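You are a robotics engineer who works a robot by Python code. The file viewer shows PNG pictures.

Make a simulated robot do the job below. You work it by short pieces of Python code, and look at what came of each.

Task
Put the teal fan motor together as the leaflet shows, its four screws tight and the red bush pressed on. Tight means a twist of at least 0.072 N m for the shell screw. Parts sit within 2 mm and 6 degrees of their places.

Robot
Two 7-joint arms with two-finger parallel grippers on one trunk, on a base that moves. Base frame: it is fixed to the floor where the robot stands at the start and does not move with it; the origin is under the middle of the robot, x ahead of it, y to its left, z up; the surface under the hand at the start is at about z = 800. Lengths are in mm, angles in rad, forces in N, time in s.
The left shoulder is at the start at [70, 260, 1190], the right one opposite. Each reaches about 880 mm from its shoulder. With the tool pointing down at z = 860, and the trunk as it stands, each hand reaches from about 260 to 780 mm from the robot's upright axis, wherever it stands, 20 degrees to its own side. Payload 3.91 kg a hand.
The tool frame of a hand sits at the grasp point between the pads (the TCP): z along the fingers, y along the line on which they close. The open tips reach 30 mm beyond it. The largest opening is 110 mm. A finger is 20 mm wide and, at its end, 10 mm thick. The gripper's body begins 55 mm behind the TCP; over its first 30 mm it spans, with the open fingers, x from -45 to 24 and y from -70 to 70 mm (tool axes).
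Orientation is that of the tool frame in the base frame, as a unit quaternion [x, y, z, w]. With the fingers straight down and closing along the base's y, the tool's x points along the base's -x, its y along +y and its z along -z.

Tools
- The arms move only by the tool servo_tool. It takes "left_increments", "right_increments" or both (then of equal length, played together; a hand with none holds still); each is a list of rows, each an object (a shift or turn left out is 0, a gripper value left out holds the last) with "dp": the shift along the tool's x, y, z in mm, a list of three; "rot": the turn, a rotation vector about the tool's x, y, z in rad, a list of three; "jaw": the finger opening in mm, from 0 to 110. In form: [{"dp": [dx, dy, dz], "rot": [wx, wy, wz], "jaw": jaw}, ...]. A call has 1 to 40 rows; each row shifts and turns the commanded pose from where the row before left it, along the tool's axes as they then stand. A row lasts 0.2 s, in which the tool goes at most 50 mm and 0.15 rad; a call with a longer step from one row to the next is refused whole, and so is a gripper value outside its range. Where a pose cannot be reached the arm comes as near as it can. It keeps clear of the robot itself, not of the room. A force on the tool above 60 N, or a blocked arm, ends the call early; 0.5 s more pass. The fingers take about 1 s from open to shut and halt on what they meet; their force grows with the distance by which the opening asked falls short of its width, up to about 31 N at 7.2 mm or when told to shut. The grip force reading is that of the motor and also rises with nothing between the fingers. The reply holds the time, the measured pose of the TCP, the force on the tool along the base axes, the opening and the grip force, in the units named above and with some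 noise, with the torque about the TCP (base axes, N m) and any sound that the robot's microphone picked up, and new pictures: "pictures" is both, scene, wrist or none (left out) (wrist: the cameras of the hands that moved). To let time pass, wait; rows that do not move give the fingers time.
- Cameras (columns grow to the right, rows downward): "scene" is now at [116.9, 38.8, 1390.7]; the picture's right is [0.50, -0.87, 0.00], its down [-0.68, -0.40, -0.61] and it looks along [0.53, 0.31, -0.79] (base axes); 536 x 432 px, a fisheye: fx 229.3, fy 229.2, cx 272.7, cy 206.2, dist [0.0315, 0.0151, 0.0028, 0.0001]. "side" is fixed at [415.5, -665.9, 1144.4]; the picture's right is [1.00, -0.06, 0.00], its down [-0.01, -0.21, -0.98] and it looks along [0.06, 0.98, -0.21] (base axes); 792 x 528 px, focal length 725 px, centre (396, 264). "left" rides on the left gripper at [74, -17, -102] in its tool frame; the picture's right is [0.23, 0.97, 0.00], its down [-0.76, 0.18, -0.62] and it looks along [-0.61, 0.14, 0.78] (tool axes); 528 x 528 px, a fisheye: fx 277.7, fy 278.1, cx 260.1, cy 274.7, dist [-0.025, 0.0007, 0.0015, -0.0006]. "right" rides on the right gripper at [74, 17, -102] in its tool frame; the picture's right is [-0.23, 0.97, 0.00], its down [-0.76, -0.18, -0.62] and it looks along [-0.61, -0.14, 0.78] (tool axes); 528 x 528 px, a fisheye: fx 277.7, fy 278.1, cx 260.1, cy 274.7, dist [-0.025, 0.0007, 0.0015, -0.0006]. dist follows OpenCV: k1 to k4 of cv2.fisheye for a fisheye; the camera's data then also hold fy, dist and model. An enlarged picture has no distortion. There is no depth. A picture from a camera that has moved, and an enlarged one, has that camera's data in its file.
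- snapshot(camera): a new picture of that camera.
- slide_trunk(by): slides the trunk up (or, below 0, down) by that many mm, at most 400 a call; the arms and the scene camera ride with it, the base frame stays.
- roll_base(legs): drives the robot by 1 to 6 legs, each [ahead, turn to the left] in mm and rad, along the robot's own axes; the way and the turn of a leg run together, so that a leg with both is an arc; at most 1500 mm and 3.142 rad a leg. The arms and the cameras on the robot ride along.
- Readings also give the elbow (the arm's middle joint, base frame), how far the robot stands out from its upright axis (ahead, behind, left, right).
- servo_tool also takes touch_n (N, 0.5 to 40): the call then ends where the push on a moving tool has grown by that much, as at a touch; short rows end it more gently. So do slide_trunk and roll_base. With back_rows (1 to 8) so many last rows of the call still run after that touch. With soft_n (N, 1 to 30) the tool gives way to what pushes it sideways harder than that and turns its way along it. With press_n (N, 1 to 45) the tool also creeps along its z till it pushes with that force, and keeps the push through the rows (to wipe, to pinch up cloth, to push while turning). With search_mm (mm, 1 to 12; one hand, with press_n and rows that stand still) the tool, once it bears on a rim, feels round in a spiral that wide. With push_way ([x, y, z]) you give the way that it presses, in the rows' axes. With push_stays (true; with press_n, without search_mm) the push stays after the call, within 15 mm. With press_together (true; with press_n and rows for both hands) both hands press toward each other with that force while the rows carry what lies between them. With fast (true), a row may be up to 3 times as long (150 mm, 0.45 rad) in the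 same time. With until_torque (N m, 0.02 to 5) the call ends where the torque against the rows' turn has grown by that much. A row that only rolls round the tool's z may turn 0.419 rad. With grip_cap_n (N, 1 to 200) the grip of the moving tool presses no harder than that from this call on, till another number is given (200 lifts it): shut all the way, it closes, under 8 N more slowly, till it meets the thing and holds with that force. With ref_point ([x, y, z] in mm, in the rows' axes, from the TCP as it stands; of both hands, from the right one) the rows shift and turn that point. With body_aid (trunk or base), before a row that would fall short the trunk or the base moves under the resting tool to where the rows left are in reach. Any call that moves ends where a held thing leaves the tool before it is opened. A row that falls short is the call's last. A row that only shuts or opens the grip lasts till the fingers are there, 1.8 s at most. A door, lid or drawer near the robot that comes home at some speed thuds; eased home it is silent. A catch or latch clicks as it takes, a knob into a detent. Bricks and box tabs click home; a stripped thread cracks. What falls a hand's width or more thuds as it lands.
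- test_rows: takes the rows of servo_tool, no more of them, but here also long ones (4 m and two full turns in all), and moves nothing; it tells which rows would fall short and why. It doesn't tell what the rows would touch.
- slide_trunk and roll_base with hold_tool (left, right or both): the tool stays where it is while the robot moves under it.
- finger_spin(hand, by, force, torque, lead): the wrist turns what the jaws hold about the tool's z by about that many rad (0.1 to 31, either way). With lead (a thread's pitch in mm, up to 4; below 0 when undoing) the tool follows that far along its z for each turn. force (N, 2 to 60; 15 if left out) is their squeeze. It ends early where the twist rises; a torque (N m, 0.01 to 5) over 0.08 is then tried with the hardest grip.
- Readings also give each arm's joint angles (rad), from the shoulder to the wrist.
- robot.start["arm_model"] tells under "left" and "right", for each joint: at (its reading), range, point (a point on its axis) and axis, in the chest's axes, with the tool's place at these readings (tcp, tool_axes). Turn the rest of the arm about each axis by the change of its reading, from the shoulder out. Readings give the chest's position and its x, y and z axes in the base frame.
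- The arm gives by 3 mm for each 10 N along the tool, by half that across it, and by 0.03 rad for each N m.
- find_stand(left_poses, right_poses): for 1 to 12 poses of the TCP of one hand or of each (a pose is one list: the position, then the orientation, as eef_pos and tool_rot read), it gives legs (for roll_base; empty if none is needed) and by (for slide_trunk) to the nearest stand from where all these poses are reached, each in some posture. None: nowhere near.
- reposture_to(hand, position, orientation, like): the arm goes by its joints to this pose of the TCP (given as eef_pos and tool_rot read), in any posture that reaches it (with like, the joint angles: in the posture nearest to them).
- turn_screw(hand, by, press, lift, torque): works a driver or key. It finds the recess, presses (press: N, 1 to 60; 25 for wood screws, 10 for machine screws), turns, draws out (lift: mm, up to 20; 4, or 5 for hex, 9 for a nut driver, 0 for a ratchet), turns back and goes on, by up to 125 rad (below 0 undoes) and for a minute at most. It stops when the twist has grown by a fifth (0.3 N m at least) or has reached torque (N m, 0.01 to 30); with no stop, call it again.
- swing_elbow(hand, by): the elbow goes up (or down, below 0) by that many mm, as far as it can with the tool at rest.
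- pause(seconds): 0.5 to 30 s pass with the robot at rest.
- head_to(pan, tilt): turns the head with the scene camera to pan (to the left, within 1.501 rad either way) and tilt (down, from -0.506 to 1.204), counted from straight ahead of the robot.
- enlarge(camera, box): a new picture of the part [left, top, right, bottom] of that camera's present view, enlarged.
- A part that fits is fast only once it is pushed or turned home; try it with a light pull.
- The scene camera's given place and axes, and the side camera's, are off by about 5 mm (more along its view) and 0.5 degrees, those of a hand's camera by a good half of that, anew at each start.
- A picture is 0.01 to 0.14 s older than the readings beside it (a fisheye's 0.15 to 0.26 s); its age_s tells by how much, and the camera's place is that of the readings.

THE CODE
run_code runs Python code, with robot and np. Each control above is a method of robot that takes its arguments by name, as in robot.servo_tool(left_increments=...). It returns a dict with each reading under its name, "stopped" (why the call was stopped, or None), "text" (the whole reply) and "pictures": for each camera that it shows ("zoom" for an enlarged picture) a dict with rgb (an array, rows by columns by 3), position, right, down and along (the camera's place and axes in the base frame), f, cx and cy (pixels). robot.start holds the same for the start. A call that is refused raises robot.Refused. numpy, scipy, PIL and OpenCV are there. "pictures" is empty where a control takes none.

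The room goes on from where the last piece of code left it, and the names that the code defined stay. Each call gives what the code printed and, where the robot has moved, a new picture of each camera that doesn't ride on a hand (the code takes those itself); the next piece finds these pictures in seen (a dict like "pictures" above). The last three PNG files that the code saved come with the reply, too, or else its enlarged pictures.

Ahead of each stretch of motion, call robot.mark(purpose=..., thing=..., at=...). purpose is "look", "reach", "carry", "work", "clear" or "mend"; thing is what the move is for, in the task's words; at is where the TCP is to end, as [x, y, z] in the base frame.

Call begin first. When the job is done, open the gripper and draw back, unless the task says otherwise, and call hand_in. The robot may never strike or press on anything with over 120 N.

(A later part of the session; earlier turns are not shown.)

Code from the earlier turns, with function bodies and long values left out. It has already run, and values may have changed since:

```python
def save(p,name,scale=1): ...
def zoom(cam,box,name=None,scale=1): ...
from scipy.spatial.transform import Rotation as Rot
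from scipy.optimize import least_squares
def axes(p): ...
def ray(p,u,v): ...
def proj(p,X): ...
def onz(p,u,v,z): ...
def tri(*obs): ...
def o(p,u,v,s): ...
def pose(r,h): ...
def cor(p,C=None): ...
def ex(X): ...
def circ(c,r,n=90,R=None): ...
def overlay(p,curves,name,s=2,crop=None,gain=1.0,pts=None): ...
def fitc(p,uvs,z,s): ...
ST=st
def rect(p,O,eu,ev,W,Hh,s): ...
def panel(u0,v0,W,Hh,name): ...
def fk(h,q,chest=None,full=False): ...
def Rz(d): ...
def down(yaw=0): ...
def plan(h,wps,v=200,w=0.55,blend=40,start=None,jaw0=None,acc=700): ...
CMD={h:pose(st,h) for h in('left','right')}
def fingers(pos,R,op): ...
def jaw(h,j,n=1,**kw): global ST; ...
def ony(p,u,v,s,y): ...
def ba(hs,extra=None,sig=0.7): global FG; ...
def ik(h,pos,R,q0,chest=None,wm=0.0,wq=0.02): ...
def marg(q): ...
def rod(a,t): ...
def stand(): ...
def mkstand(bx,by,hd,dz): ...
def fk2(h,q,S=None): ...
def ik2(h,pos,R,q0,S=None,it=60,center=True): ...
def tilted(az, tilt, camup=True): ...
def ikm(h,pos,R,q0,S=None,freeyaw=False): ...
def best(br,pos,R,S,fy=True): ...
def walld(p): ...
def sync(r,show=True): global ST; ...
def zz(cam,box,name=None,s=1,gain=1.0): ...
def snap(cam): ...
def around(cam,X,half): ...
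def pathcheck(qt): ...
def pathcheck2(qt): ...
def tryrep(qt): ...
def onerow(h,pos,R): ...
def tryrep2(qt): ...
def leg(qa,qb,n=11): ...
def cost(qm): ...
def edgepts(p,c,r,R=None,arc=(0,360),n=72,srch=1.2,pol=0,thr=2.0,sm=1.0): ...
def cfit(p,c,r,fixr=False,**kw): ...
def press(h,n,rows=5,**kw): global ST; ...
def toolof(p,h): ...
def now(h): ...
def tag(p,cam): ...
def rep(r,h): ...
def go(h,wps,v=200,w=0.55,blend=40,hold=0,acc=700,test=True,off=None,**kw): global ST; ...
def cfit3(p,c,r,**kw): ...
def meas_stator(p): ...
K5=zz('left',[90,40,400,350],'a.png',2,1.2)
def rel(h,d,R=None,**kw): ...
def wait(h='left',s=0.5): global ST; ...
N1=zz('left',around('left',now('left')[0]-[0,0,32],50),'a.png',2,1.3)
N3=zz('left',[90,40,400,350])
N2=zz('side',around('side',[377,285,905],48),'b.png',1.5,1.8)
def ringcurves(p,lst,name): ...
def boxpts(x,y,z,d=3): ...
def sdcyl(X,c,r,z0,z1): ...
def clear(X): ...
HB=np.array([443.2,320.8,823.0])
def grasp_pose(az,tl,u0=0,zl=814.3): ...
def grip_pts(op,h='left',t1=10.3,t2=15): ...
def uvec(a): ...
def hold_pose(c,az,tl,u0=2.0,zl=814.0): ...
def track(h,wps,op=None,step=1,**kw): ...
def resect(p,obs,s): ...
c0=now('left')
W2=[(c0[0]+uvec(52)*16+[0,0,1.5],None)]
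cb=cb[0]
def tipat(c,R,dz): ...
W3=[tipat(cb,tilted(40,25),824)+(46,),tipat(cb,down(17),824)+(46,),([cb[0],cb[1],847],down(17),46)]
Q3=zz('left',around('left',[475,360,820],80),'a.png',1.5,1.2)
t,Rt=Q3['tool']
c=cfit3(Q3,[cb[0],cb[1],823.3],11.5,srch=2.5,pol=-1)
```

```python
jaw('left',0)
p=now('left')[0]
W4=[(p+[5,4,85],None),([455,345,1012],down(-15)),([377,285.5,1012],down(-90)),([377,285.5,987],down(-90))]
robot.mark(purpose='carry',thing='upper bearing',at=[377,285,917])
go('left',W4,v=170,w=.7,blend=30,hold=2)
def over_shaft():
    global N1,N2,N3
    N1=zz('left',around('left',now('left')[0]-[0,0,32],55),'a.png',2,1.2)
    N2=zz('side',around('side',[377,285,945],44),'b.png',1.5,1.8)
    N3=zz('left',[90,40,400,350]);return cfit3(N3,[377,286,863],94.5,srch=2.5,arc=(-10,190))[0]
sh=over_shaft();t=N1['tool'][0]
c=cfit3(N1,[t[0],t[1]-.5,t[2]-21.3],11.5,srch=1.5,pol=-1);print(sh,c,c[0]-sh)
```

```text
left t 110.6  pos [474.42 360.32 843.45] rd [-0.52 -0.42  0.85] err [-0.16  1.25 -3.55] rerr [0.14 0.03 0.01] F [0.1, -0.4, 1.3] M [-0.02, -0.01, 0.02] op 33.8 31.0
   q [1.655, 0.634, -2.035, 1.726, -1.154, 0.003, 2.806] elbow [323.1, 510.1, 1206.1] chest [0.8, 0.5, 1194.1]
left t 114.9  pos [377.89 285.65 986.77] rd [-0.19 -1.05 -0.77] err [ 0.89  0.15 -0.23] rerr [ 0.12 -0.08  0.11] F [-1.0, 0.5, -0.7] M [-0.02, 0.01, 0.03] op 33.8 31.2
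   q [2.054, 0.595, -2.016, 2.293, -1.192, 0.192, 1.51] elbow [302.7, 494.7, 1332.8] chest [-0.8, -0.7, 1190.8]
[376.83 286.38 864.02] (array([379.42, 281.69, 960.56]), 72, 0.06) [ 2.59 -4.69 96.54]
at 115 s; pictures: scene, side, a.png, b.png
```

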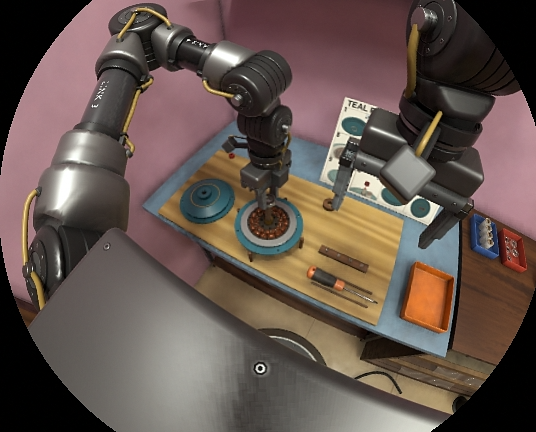

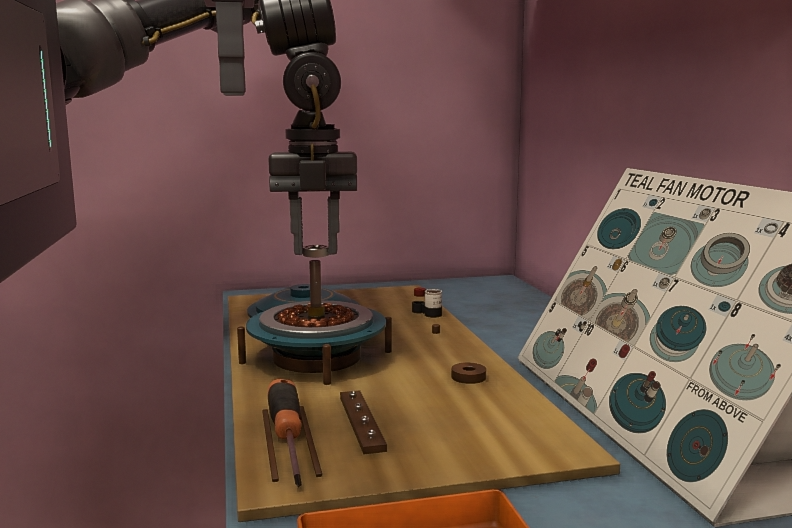

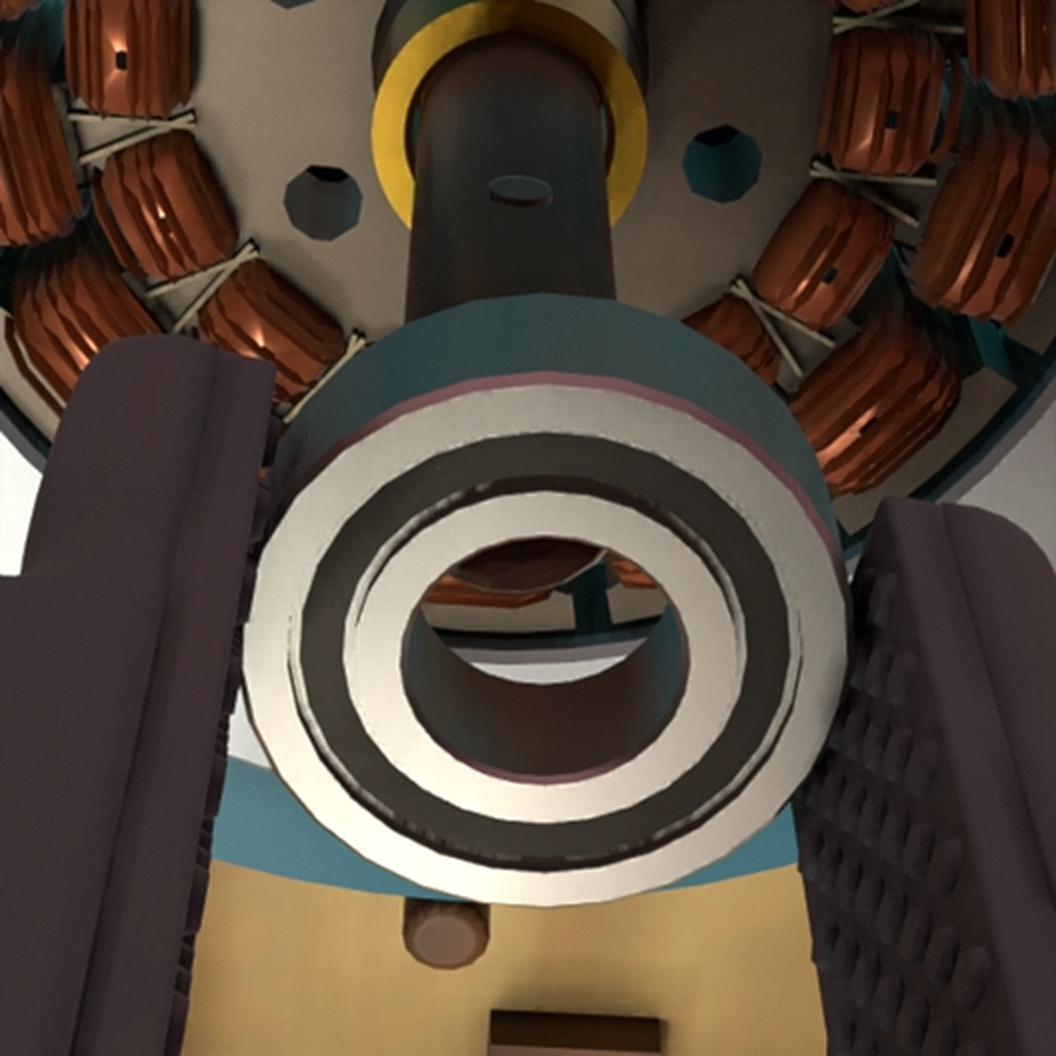

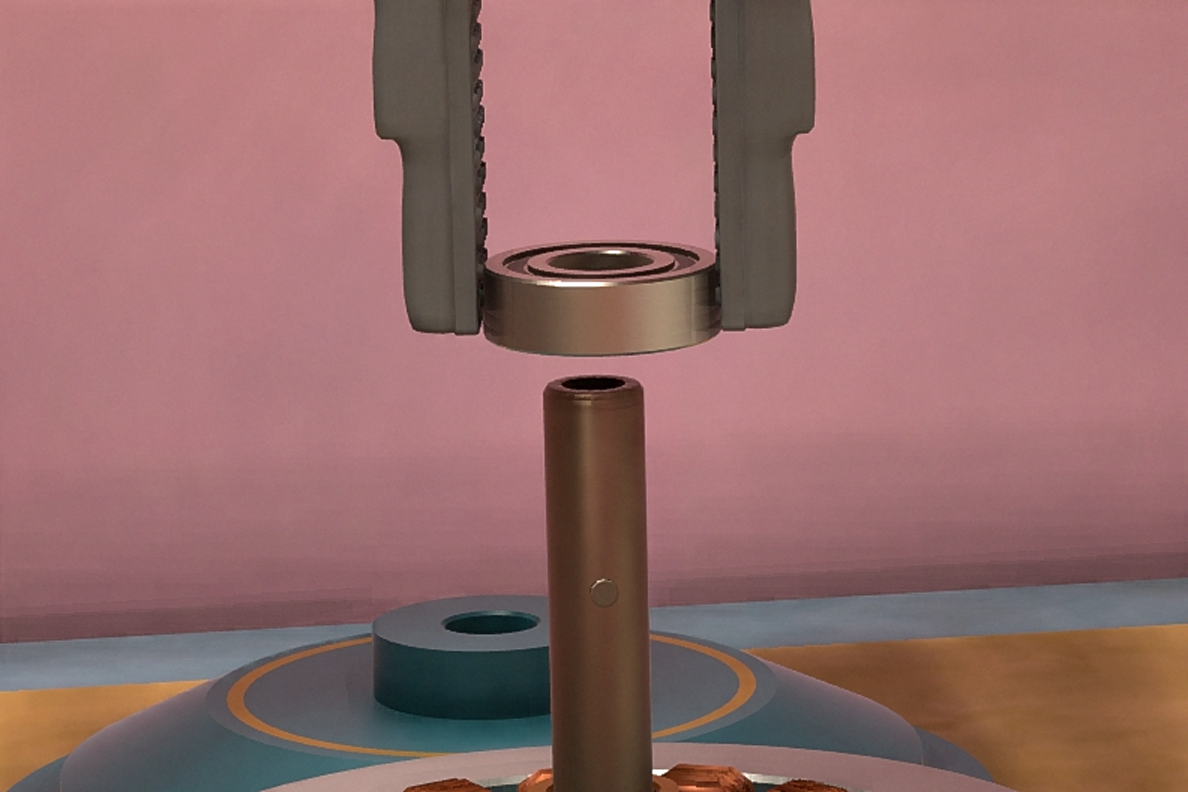

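```python
def offset_on_shaft(c_hand,uv_side,sh):
    cam=cor(N1)['position'];dy=0
    for _ in range(4):
        a=ony(N2,*uv_side,1.5,285+dy);b=ony(N2,594,384,1.5,285)
        z=sh[2]+(b[2]-862.9)+(a[2]-b[2]);X=cam+(c_hand-cam)*(z-cam[2])/(c_hand[2]-cam[2]);dy=X[1]-sh[1]
    print('side dx %.2f dz %.2f shaft top %.1f | hand dx %.2f dy %.2f'%(a[0]-b[0],a[2]-b[2],b[2],X[0]-sh[0],dy));return np.array([a[0]-b[0],dy,a[2]-b[2]])
d=offset_on_shaft(c[0],(602,260),sh)
print(fitc(N1,[(445,574),(480,587),(522,591),(570,580),(603,553)],sh[2]+84,2))
```

```text
side dx 1.66 dz 18.87 shaft top 947.0 | hand dx 1.56 dy -0.90
(array([376.44, 286.37]), np.float64(7.4160331228130945), np.float64(0.10068445199314713))
at 115 s; pictures: none, as the robot has not moved
```

```python
rel('left',[-1.6,1.0,-5.5],v=15,hold=2)
sh=over_shaft();t=N1['tool'][0]
c=cfit(N1,[t[0]+.5,t[1]-.3,t[2]-20],11.1,srch=.7,pol=-1);print(sh,c)
cs=cfit(N2,[376,285,960.3],11,srch=2,pol=-1);uv=(proj(cor(N2),cs[0])[0]+.5)*1.5-.5;print(cs,uv)
d=offset_on_shaft(c[0],uv,sh)
```

```text
left t 115.9  pos [374.96 287.91 980.95] rd [ 0.74 -0.01 -0.75] err [-1.33  1.26 -0.32] rerr [0.04 0.   0.13] F [0.0, -0.3, -0.9] M [-0.01, 0.01, 0.03] op 33.8 30.4
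   q [2.042, 0.604, -2.021, 2.3, -1.19, 0.175, 1.508] elbow [300.3, 497.7, 1325.8] chest [-0.5, -0.5, 1190.8]
[376.42 286.34 863.  ] (array([375.47, 287.59, 960.95]), 10.95, 70, 0.06)
(array([375.16, 287.18, 960.3 ]), 10.9, 72, 0.11) [587.32 293.65]
side dx -0.70 dz 13.47 shaft top 947.0 | hand dx -0.90 dy 1.01
at 116 s; pictures: scene, side, a.png, b.png
```

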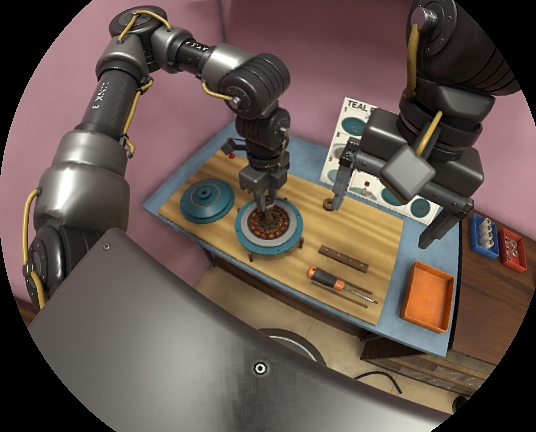

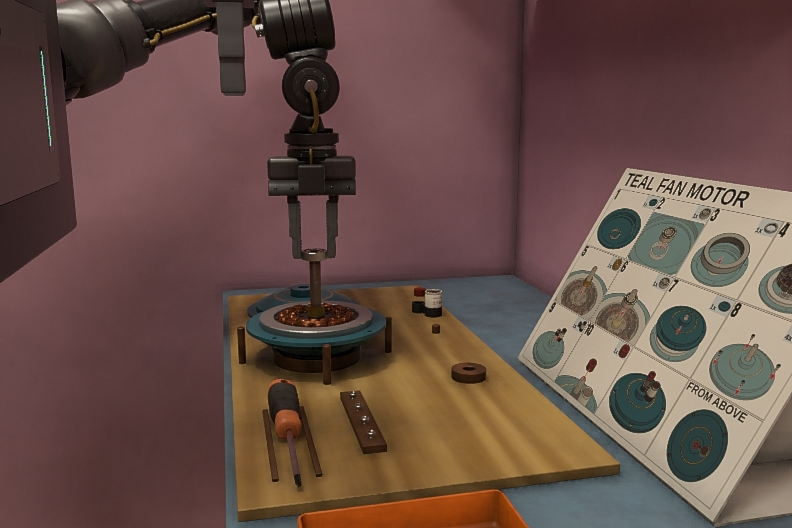

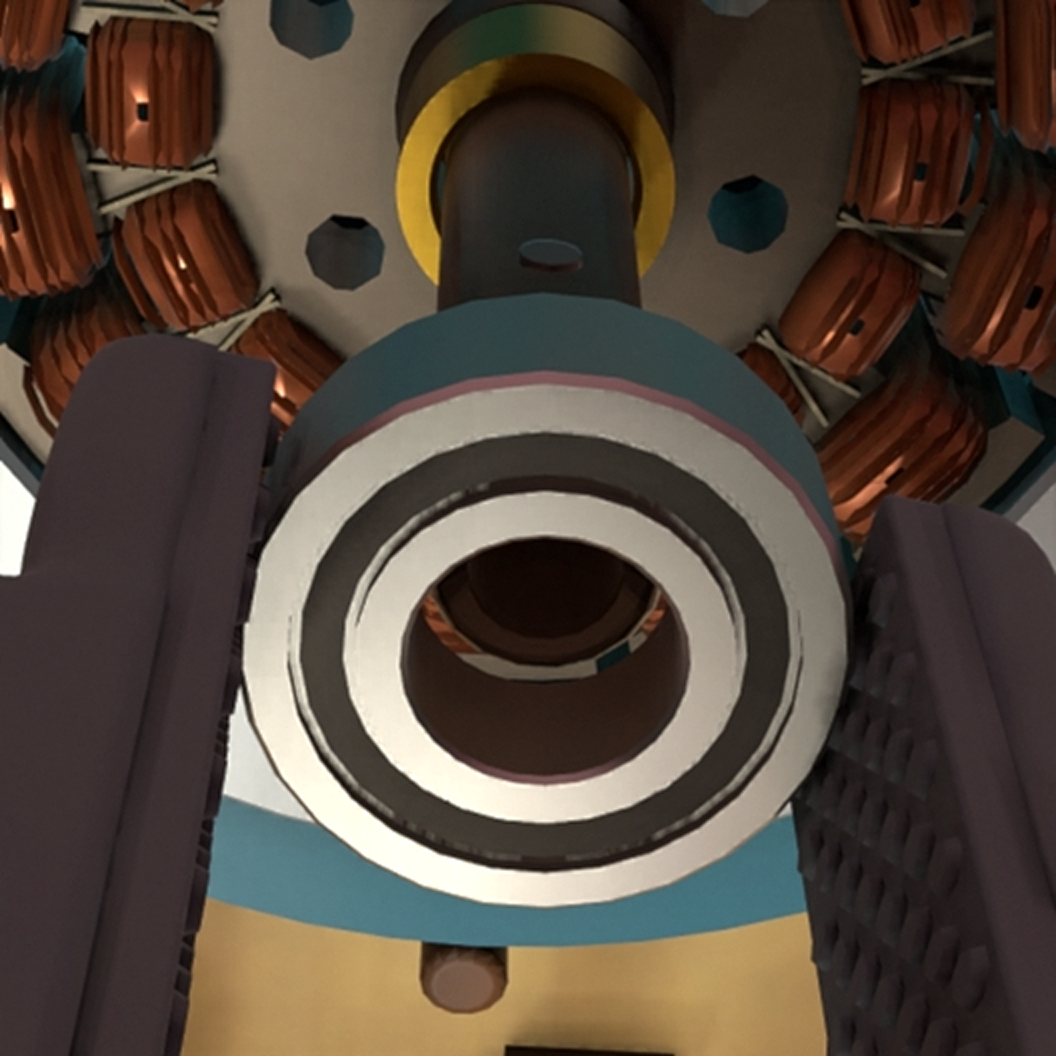

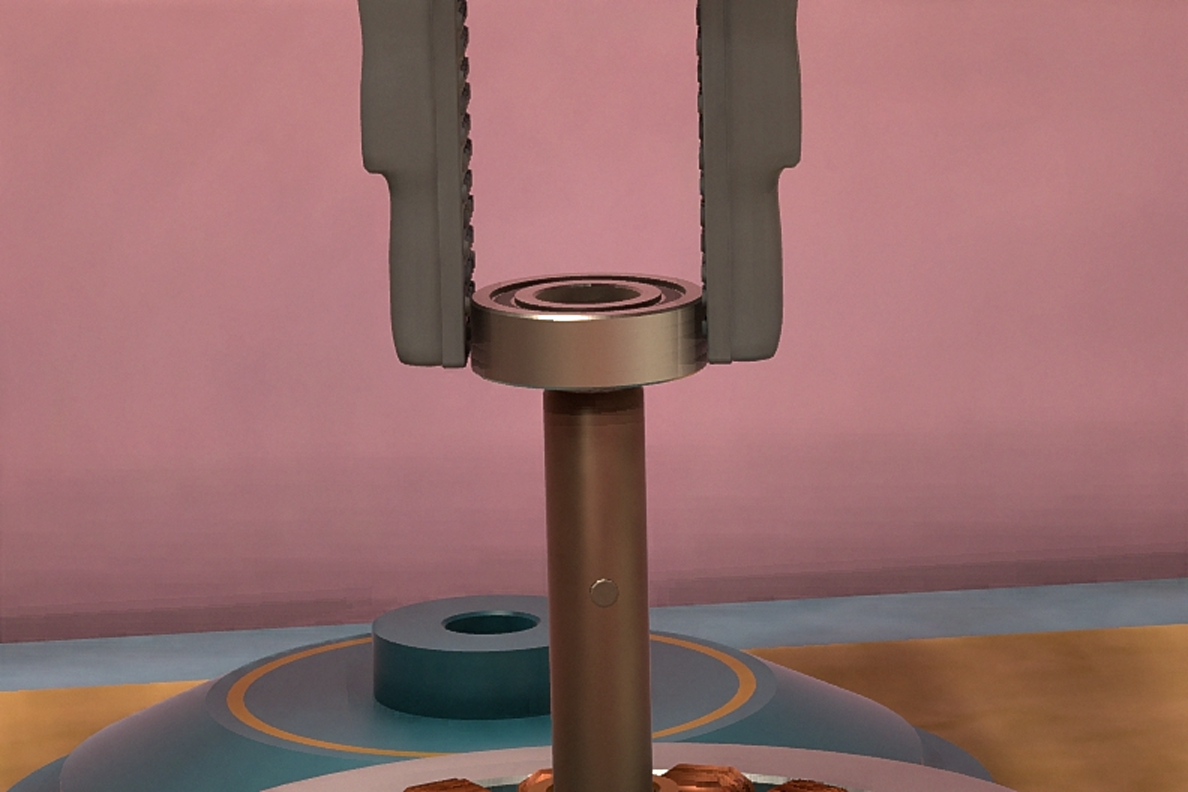

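```python
p=now('left')[0]
go('left',[(p+[.7,-.8,-1],None),(p+[.7,-.8,-15],None)],v=12,blend=.5,touch_n=3)
if not ST['stopped']:
    p=now('left')[0];go('left',[([p[0],p[1],910],None)],v=25,touch_n=6)
N2=zz('side',around('side',[377,285,905],48),'b.png',1.5,1.8)
```

```text
left t 117.9  pos [375.83 286.89 967.45] rd [ 0.17 -1.09 -0.25] err [ 0.17 -0.22  1.5 ] rerr [0.1  0.08 0.05] F [-0.2, -0.7, -0.4] M [0.03, 0.0, -0.02] op 33.8 31.4
   q [2.007, 0.595, -2.03, 2.297, -1.185, 0.136, 1.51] elbow [309.9, 496.2, 1313.5] chest [-0.5, -0.5, 1190.8]
left t 120.9 STOP pos [375.66 286.64 917.42] rd [ 0.04 -1.14 -0.62] err [-0.17 -0.25  7.42] rerr [-0.   -0.04  0.15] F [0.7, -0.6, 0.3] M [0.01, 0.0, -0.04] op 33.8 30.6
   q [1.894, 0.579, -2.079, 2.265, -1.152, 0.003, 1.484] elbow [325.3, 494.0, 1276.9] chest [-0.2, -0.1, 1188.2]
   >> stopped in row 12 (left hand): the force on the tool changed by as much as was asked; the commanded pose now lies on the row's line, as far along as the tool got
at 121 s; pictures: scene, side, b.png
```

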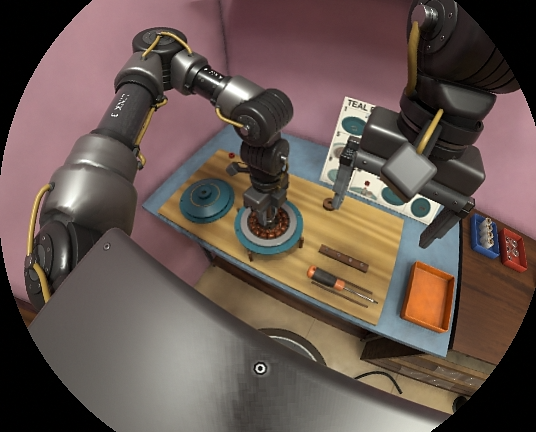

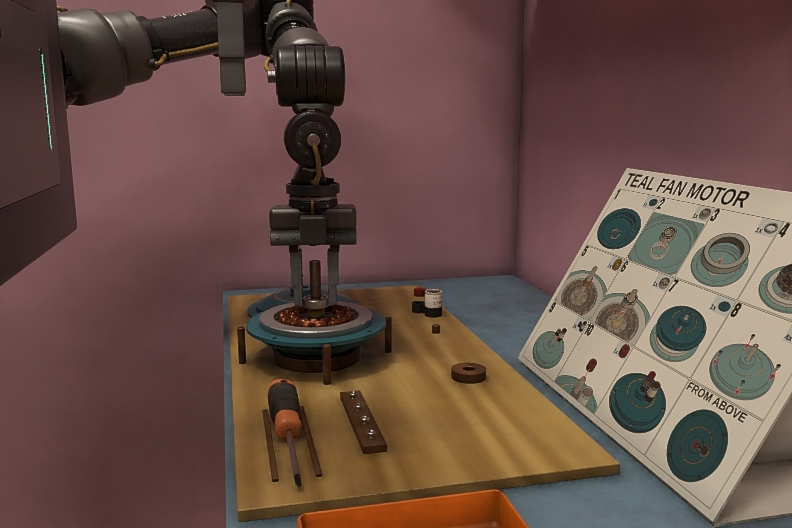

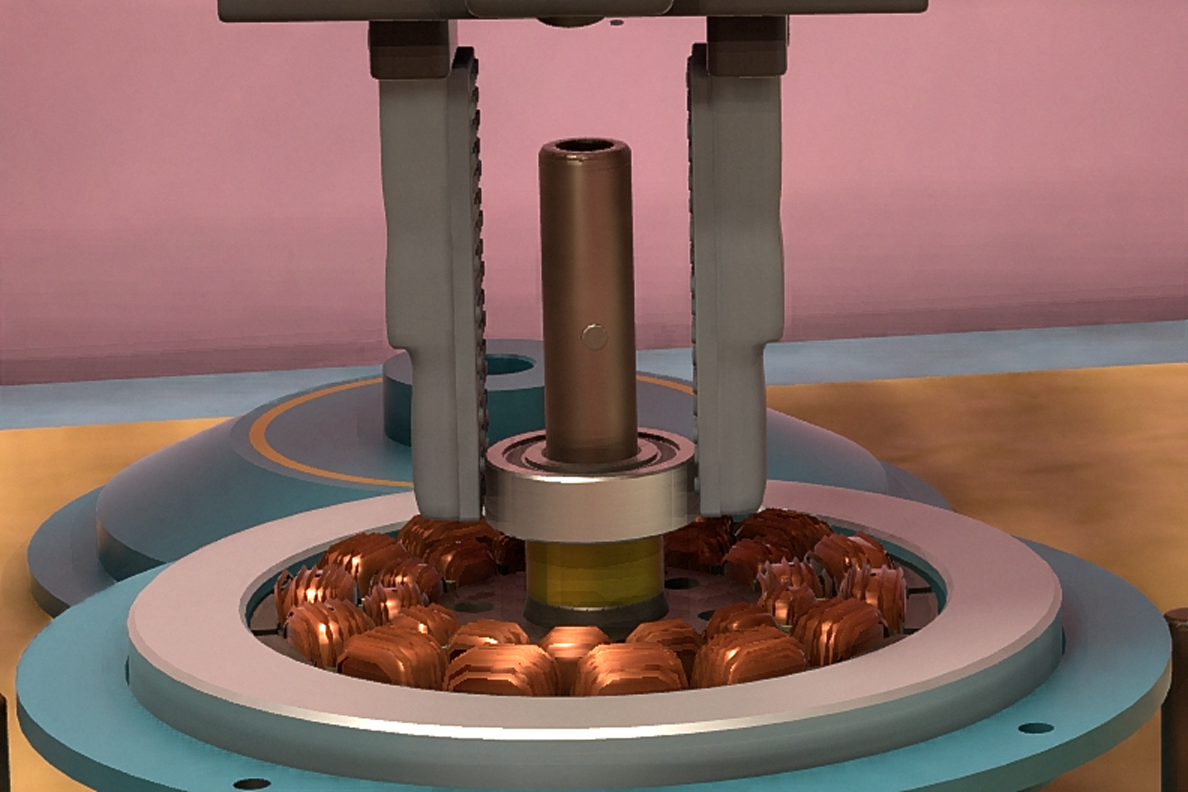

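```python
def ikj3(h,pos,R,j3,q0,S=None):
    def f(q):
        p,Rr,_,_=fk2(h,q,S);return np.r_[p-pos,Rot.from_matrix(Rr@R.T).as_rotvec()*300,(q[2]-j3)*100]
    s=least_squares(f,q0);return s.x,fk2(h,s.x,S)[2]
for dz in(0,60):
  S=mkstand(0,0,8,dz)
  for z in(870,990):
    for j3 in(-2.0,-2.2,-2.45):
        q,pts=ikj3('left',np.array([345,524.6,z]),down(-100),j3,np.array([2,1.1,-2.2,2,-1.2,0,.5]),S);print(dz,z,q,pts[3],'wall',walld(pts[3]).round())
T1=zz('scene',around('scene',[345,524,830],36),'a.png',2,1.3)
T2=zz('left',[90,0,400,310],'b.png',2,1.2)
```

```text
0 870 [ 1.73  1.2  -2.    1.95 -1.29 -0.05  0.42] [ 146.85  629.07 1204.02] wall 100.0
0 870 [ 1.86  1.17 -2.2   1.96 -1.2  -0.03  0.43] [ 152.44  626.08 1223.07] wall 104.0
0 870 [ 2.02  1.11 -2.45  1.97 -1.06  0.    0.46] [ 162.71  619.01 1250.22] wall 113.0
0 990 [ 2.08  1.2  -2.    2.02 -1.54  0.18  0.47] [ 132.14  627.33 1258.7 ] wall 100.0
0 990 [ 2.21  1.17 -2.2   2.03 -1.44  0.2   0.48] [ 130.8   623.42 1278.52] wall 103.0
0 990 [ 2.37  1.11 -2.45  2.04 -1.31  0.23  0.49] [ 131.    615.   1307.46] wall 111.0
60 870 [ 1.56  1.17 -2.    1.87 -1.15 -0.13  0.36] [ 158.75  625.   1235.77] wall 106.0
60 870 [ 1.69  1.14 -2.2   1.88 -1.05 -0.1   0.38] [ 167.91  621.97 1254.34] wall 110.0
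60 870 [ 1.84  1.07 -2.45  1.89 -0.92 -0.07  0.42] [ 183.25  614.57 1280.08] wall 120.0
60 990 [ 1.9   1.21 -2.    2.   -1.42  0.06  0.46] [ 137.86  629.82 1291.07] wall 98.0
60 990 [ 2.04  1.18 -2.2   2.01 -1.33  0.08  0.47] [ 139.95  626.54 1310.48] wall 102.0
60 990 [ 2.2   1.13 -2.45  2.02 -1.19  0.11  0.49] [ 145.13  619.14 1338.62] wall 110.0
at 121 s; pictures: a.png, b.png
```

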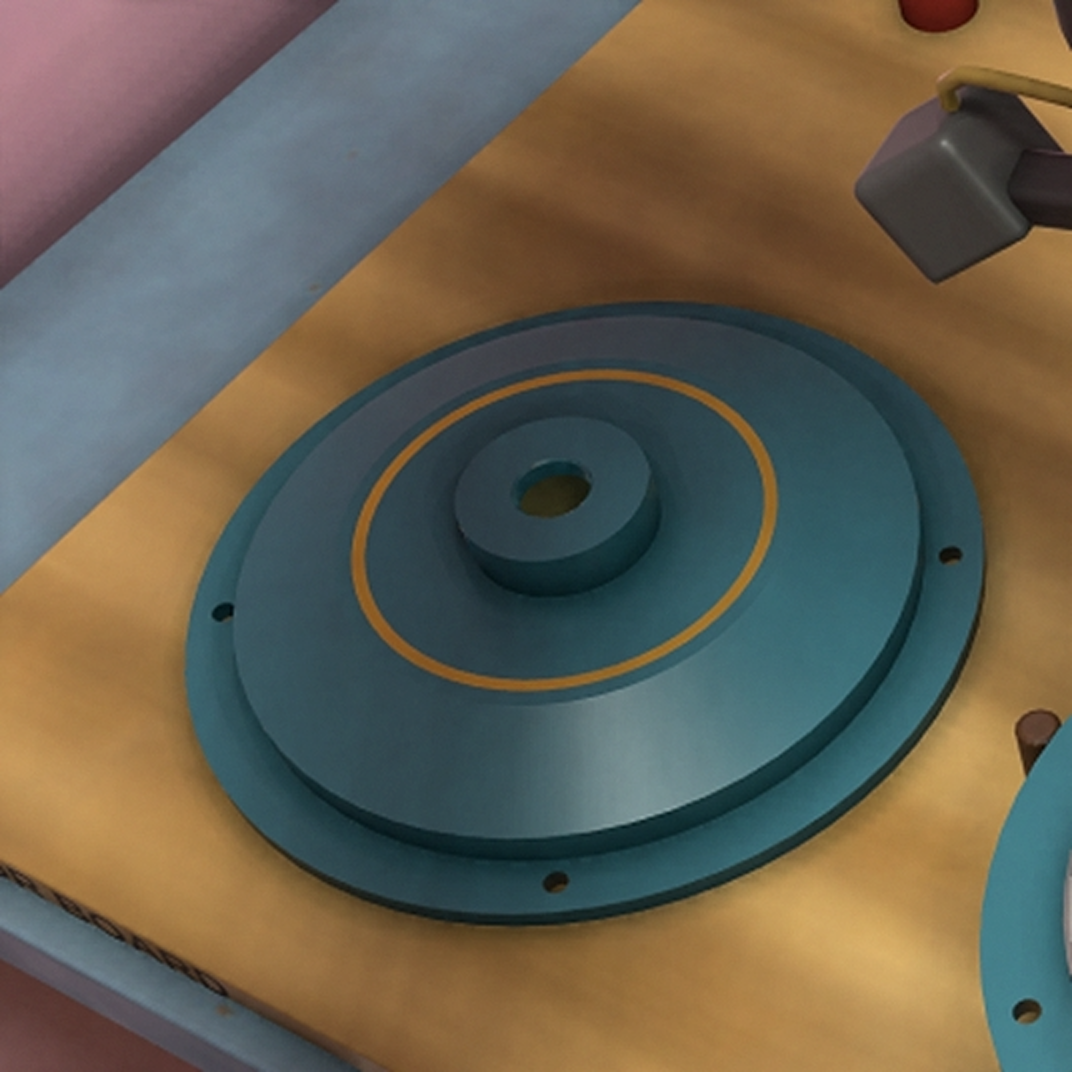

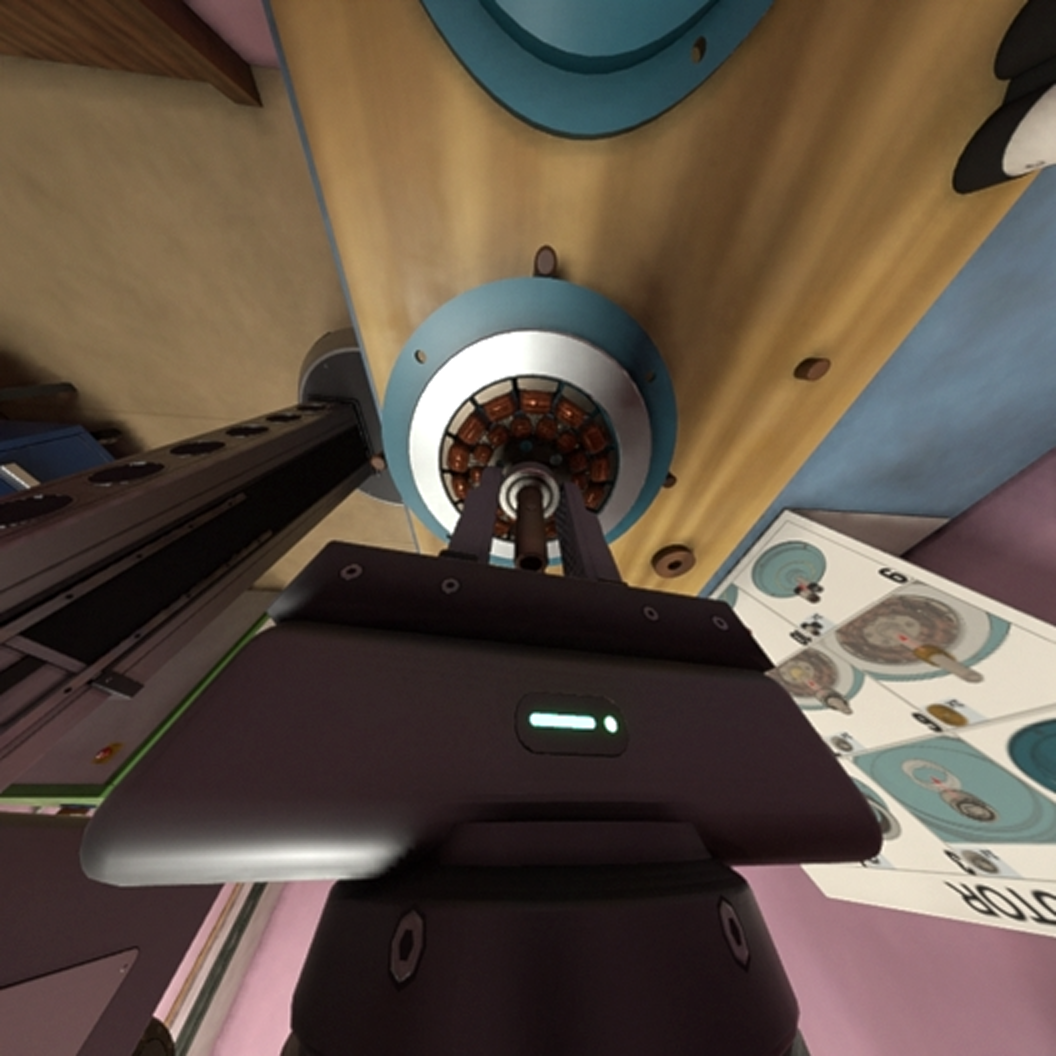

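```python
for uv in[(0,290),(335,2)]: X=onz(*o(cor(T1),*uv,2),800);print(X,walld(X))
CMD['left']=(CMD['left'][0],down(-90))
robot.mark(purpose='clear',thing='upper bearing',at=[376,290,995])
jaw('left',50)
robot.mark(purpose='reach',thing='top shell',at=[345.5,524.6,872])
go('left',[([376.5,287,1000],None,50),([356,490,960],down(-100),60),([345.5,524,900],down(-100),60)],v=200,blend=40,hold=2)
print(ST['stands out'],walld(ST['left_elbow']))
T3=zz('left',[90,40,400,350],'a.png',2,1.2)
T4=zz('side',around('side',[345,524,850],44),'b.png',1.5,1.8)
print(cfit(T3,[345.5,524.6,852.1],21,srch=2),cfit(T3,[345.5,524.6,817.5],94.5,srch=2.5,arc=(-10,180)))
```

```text
[324.05 742.05 800.  ] 16.57497128710589
[454.59 763.96 800.  ] 15.569640589541093
left t 121.4  pos [375.52 286.61 915.28] rd [-0.32 -0.61  1.72] err [-0.13 -0.02 -2.14] rerr [ 0.04 -0.1   0.11] F [-0.2, 0.9, 0.4] M [0.03, 0.01, 0.06] op 49.7 0.1
   q [1.892, 0.578, -2.079, 2.269, -1.152, 0.002, 1.487] elbow [326.4, 496.1, 1277.9] chest [-0.2, -0.1, 1188.2]
left t 124.2  pos [345.95 524.29 899.95] rd [ 0.35 -1.39  0.75] err [ 0.45  0.29 -0.05] rerr [-0.03 -0.05  0.27] F [-0.5, -0.8, -0.9] M [-0.02, -0.03, -0.04] op 60.1 0.1
   q [2.002, 1.175, -2.251, 1.998, -1.248, 0.033, 0.466] elbow [145.1, 623.7, 1240.3] chest [-0.4, -0.2, 1188.7]
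[475.0, 284.0, 679.0, 323.0] 105.13129199999996
(array([346.53, 525.4 , 852.1 ]), 22.04, 63, 0.07) (array([346.58, 525.52, 817.5 ]), 93.88, 72, 0.04)
at 124 s; pictures: scene, side, a.png, b.png
```

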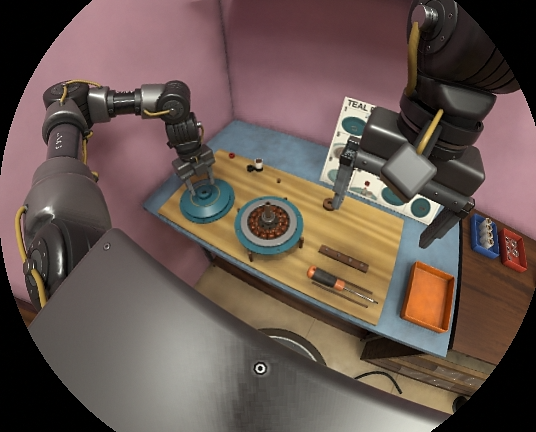

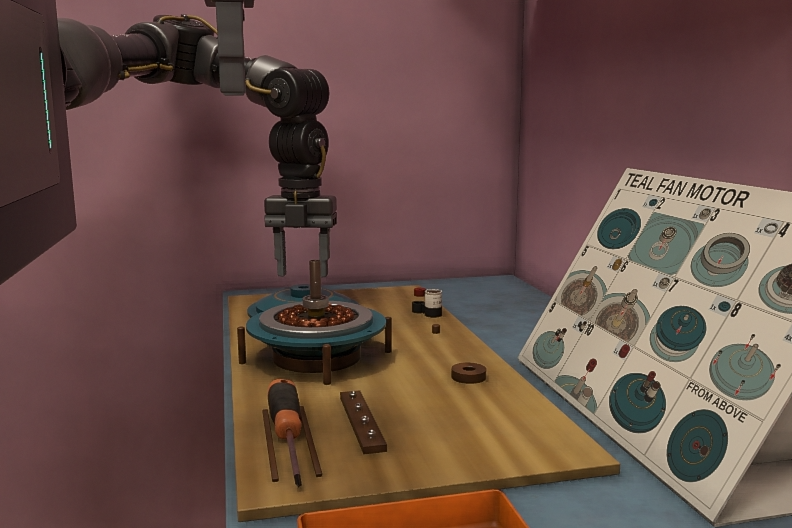

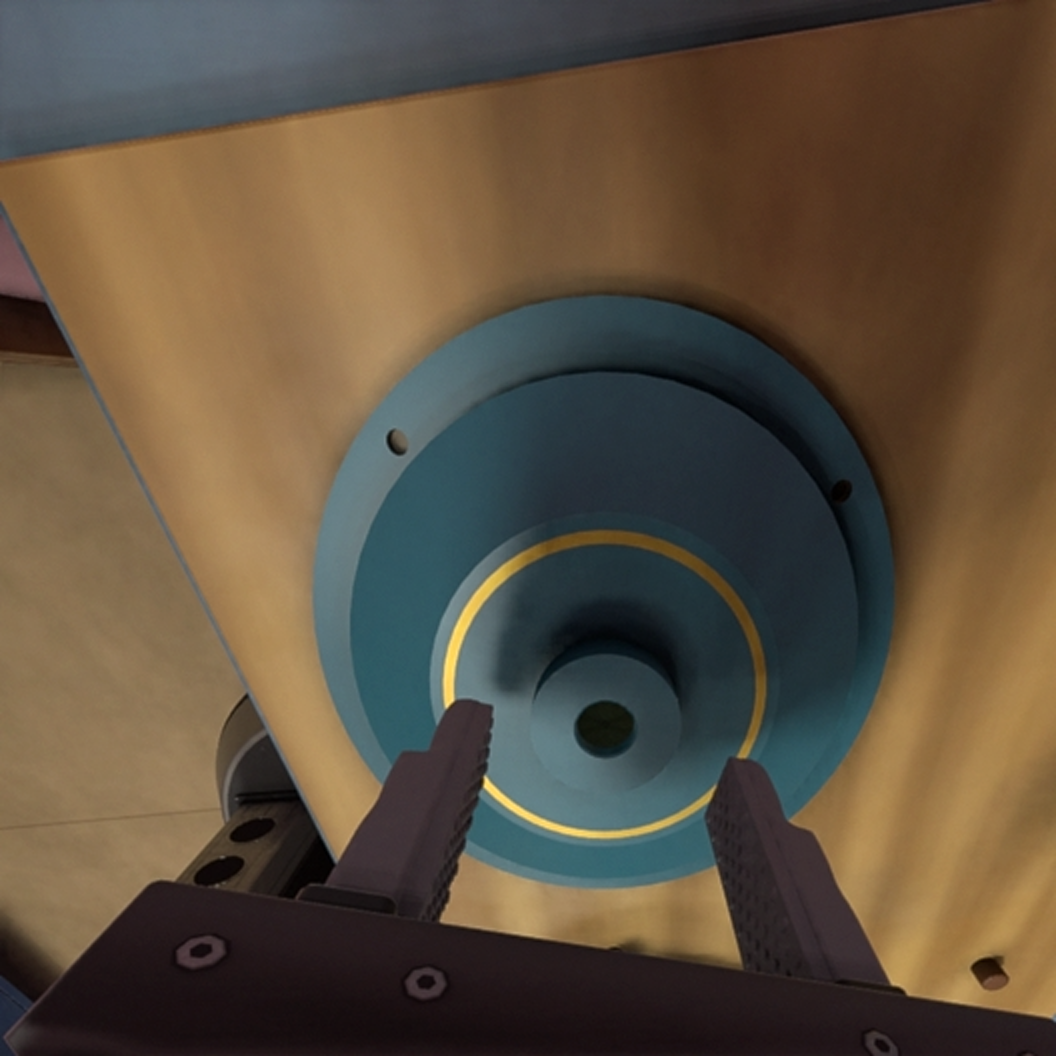

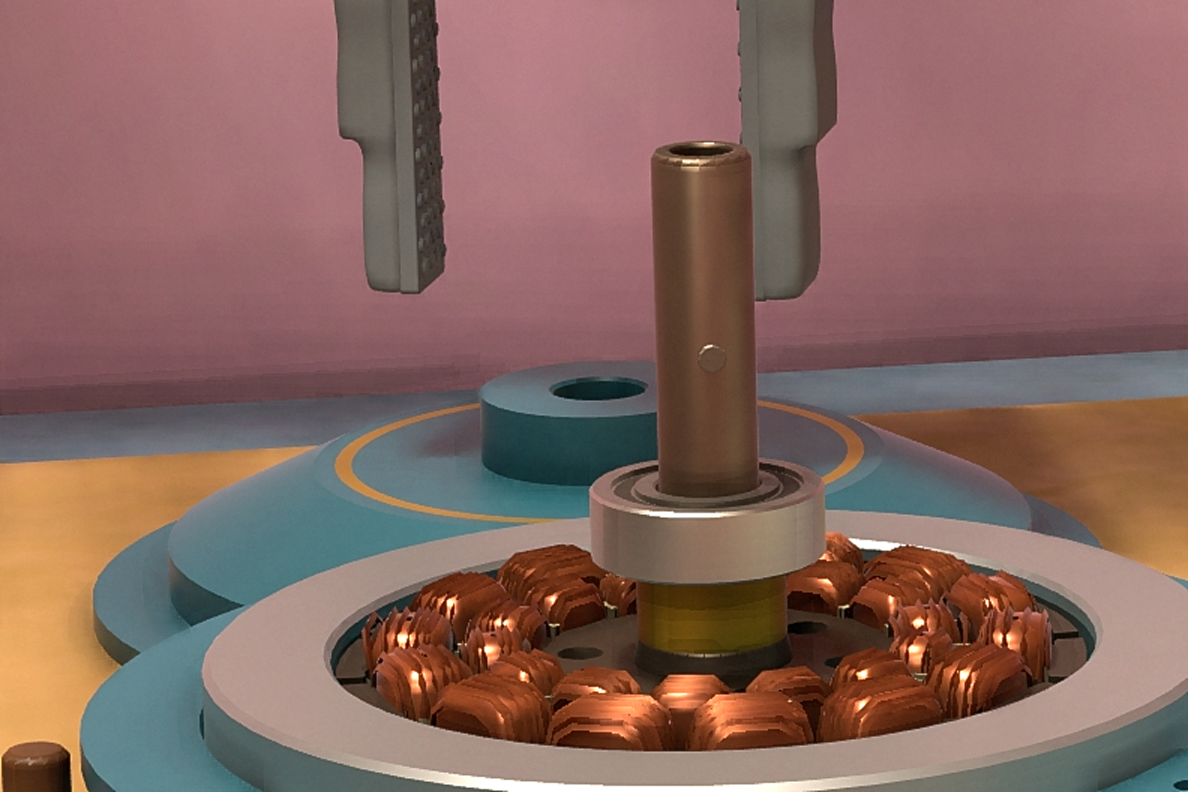

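```python
go('left',[([346.2,525.2,870.8],down(-100),54)],v=70,hold=2)
T3=zz('left',[90,30,420,360],'a.png',2,1.2)
T4=zz('side',around('side',[345,524,850],44),'b.png',1.5,1.8)
t,Rt=T3['tool'];c=cfit3(T3,[346.5,525,817],94.5,srch=2.5,arc=(-10,180));print(c,Rt.T@(c[0]-t))
```

```text
left t 125.8  pos [346.32 525.17 873.51] rd [-0.72 -0.77 -0.11] err [ 0.12 -0.03  2.71] rerr [-0.15 -0.08  0.2 ] F [0.1, -0.4, -0.5] M [0.0, -0.01, 0.0] op 53.9 0.1
   q [1.89, 1.173, -2.211, 1.967, -1.206, -0.017, 0.443] elbow [155.0, 625.1, 1227.0] chest [0.8, 0.3, 1190.1]
(array([347.23, 525.8 , 816.48]), 72, 0.04) [ 0.91  0.69 57.03]
at 126 s; pictures: scene, side, a.png, b.png
```

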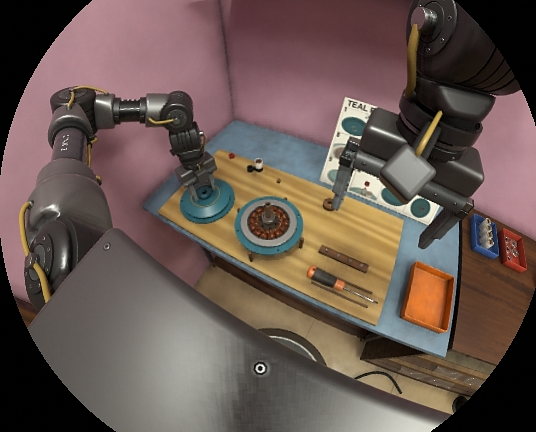

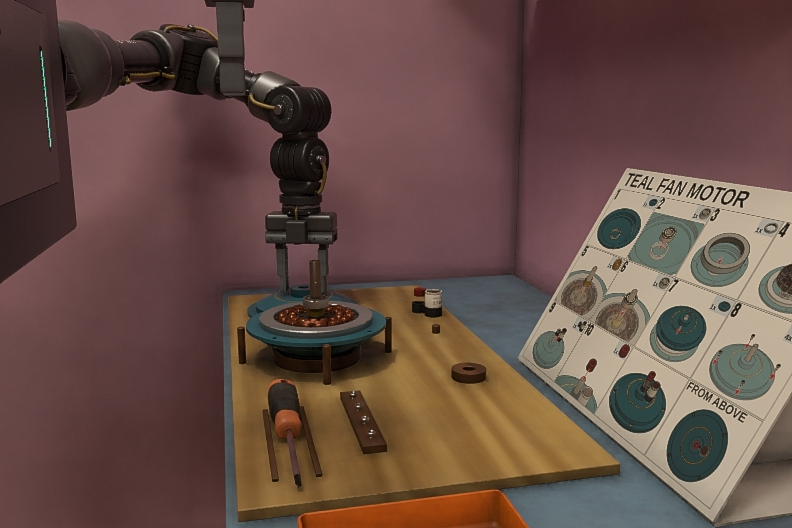

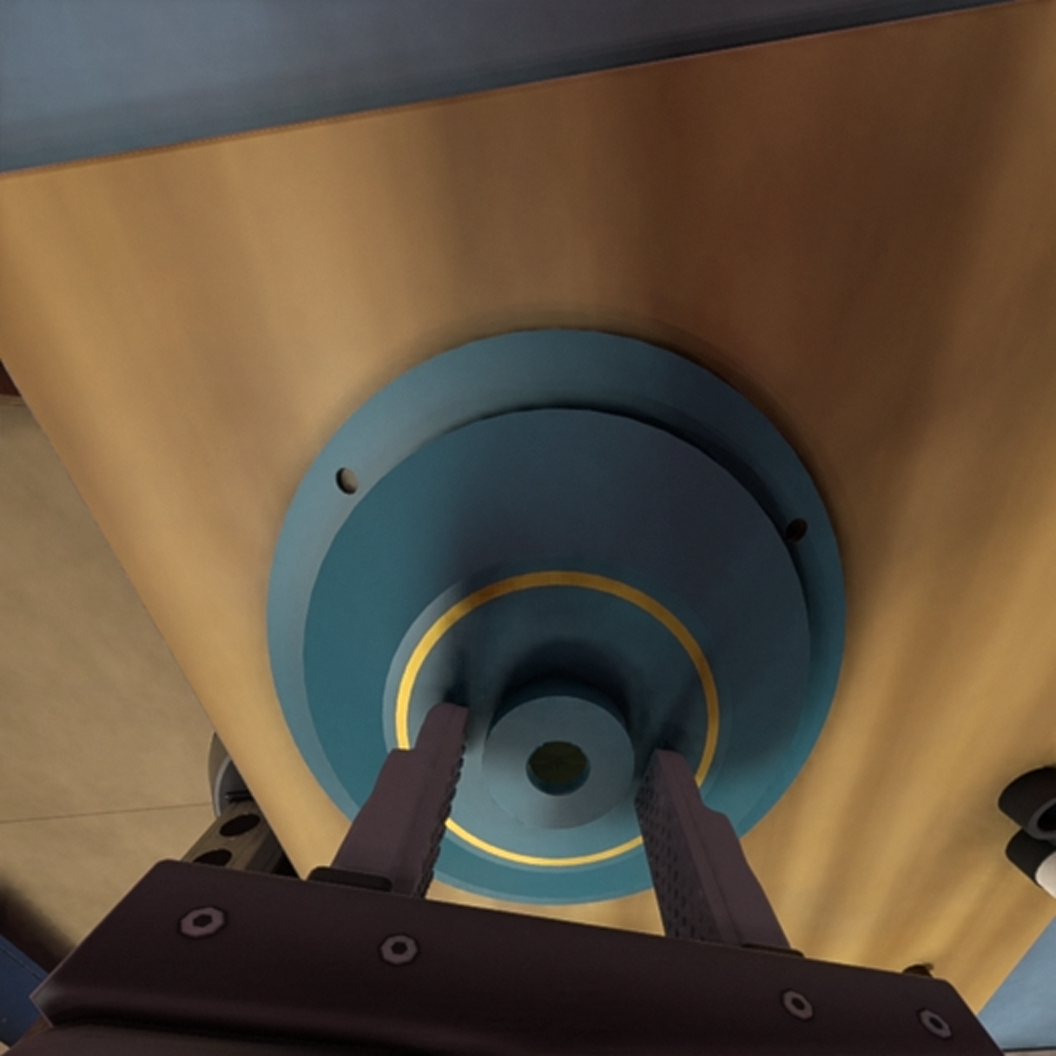

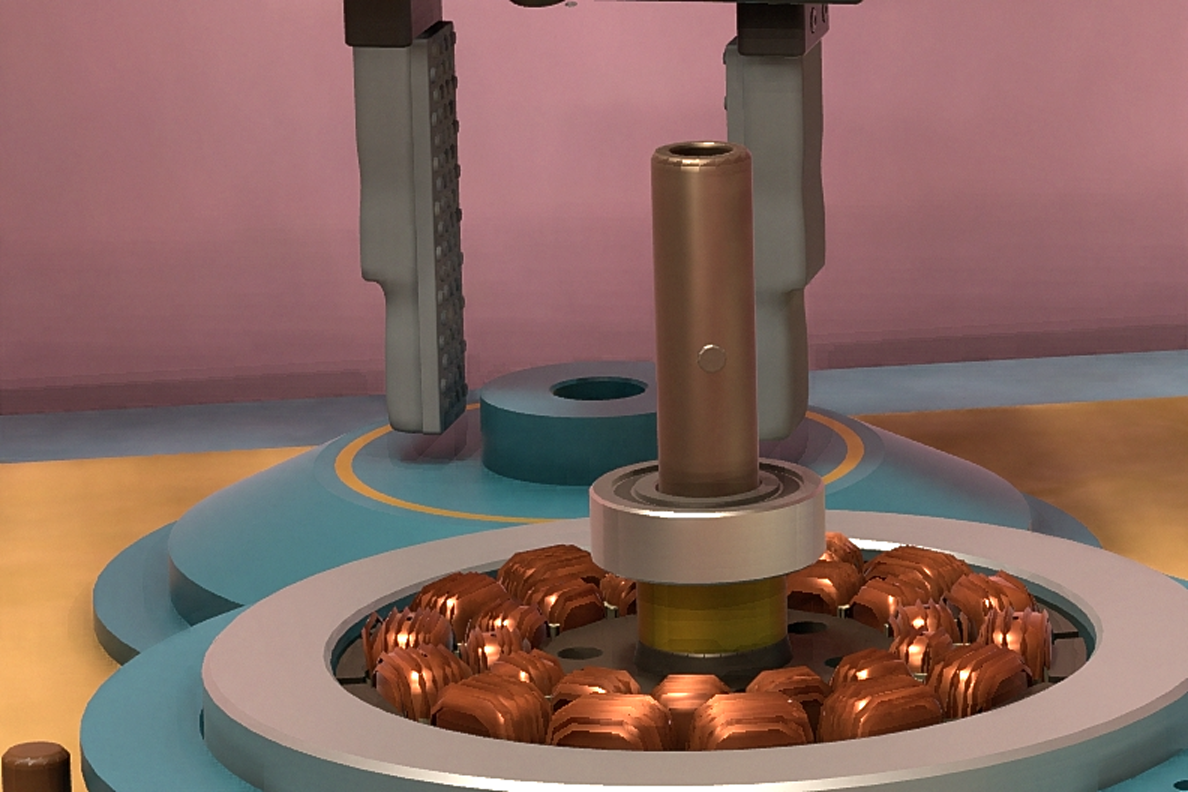

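```python
def holeang(p,uvs,z,s,c): 
    X=np.array([onz(*o(cor(p),u,v,s),z) for u,v in uvs]);return np.degrees(np.arctan2(X[:,1]-c[1],X[:,0]-c[0])),np.hypot(*(X[:,:2]-c[:2]).T)
print('top',holeang(T3,[(346,480),(796,529)],c[0][2],2,c[0]))
c5=cfit3(K5,[377,286,863],94.5,srch=2.5,arc=(-10,190))[0];print('low',holeang(K5,[(384,451),(855,491),(437,837),(748,853)],c5[2],2,c5))
rel('left',[.5,.7,-3],v=20)
jaw('left',0)
p=now('left')[0]
W5=[([p[0]+1,p[1]-3,955],None),([362,420,1024],down(-94)),([377,285.5,1024],down(-89.5)),([377,285.5,1000],down(-89.5))]
robot.mark(purpose='carry',thing='top shell',at=[377,285.5,921])
go('left',W5,v=130,w=.4,blend=25,acc=350,hold=3)
print(ST.get('left_mean force'))
U1=zz('left',[90,30,420,360],'a.png',1.5,1.2)
U2=zz('side',[230,225,410,365],'b.png',1.5,1.7)
U3=zz('scene',around('scene',[377,285,900],48),'c.png',2,1.3)
```

```text
top (array([133.36,  43.58]), array([86.71, 86.59]))
low (array([ 144.27,   54.54, -125.76,  -35.48]), array([86.43, 86.48, 86.54, 86.43]))
left t 126.4  pos [348.25 525.46 870.15] rd [-0.45  1.64  0.05] err [ 1.44 -0.41 -0.36] rerr [-0.04  0.11  0.19] F [-0.4, 0.1, 0.2] M [0.0, 0.05, 0.02] op 53.9 0.1
   q [1.88, 1.169, -2.211, 1.953, -1.197, -0.017, 0.433] elbow [155.4, 625.4, 1223.2] chest [1.0, 0.4, 1190.1]
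left t 127.4  pos [347.6  525.61 870.42] rd [-0.7   0.99 -0.22] err [ 0.79 -0.26 -0.09] rerr [-0.02  0.1   0.29] F [-2.9, 0.7, 1.0] M [0.04, -0.34, 0.03] op 43.5 31.5
   q [1.878, 1.168, -2.211, 1.953, -1.197, -0.017, 0.436] elbow [155.4, 625.4, 1223.2] chest [0.5, 0.3, 1190.1]
left t 131.8  pos [376.56 285.79 999.8 ] rd [ 0.54 -0.59 -0.4 ] err [-0.44  0.29 -0.2 ] rerr [-0.08  0.31 -0.1 ] F [0.5, -0.2, -4.9] M [0.02, 0.0, -0.01] op 43.5 31.3
   q [2.115, 0.59, -2.046, 2.3, -1.161, 0.237, 1.52] elbow [292.8, 492.0, 1351.8] chest [-0.4, 0.8, 1188.6]
[-0.4, 0.17, -4.21]
at 132 s; pictures: scene, side, a.png, b.png, c.png
```

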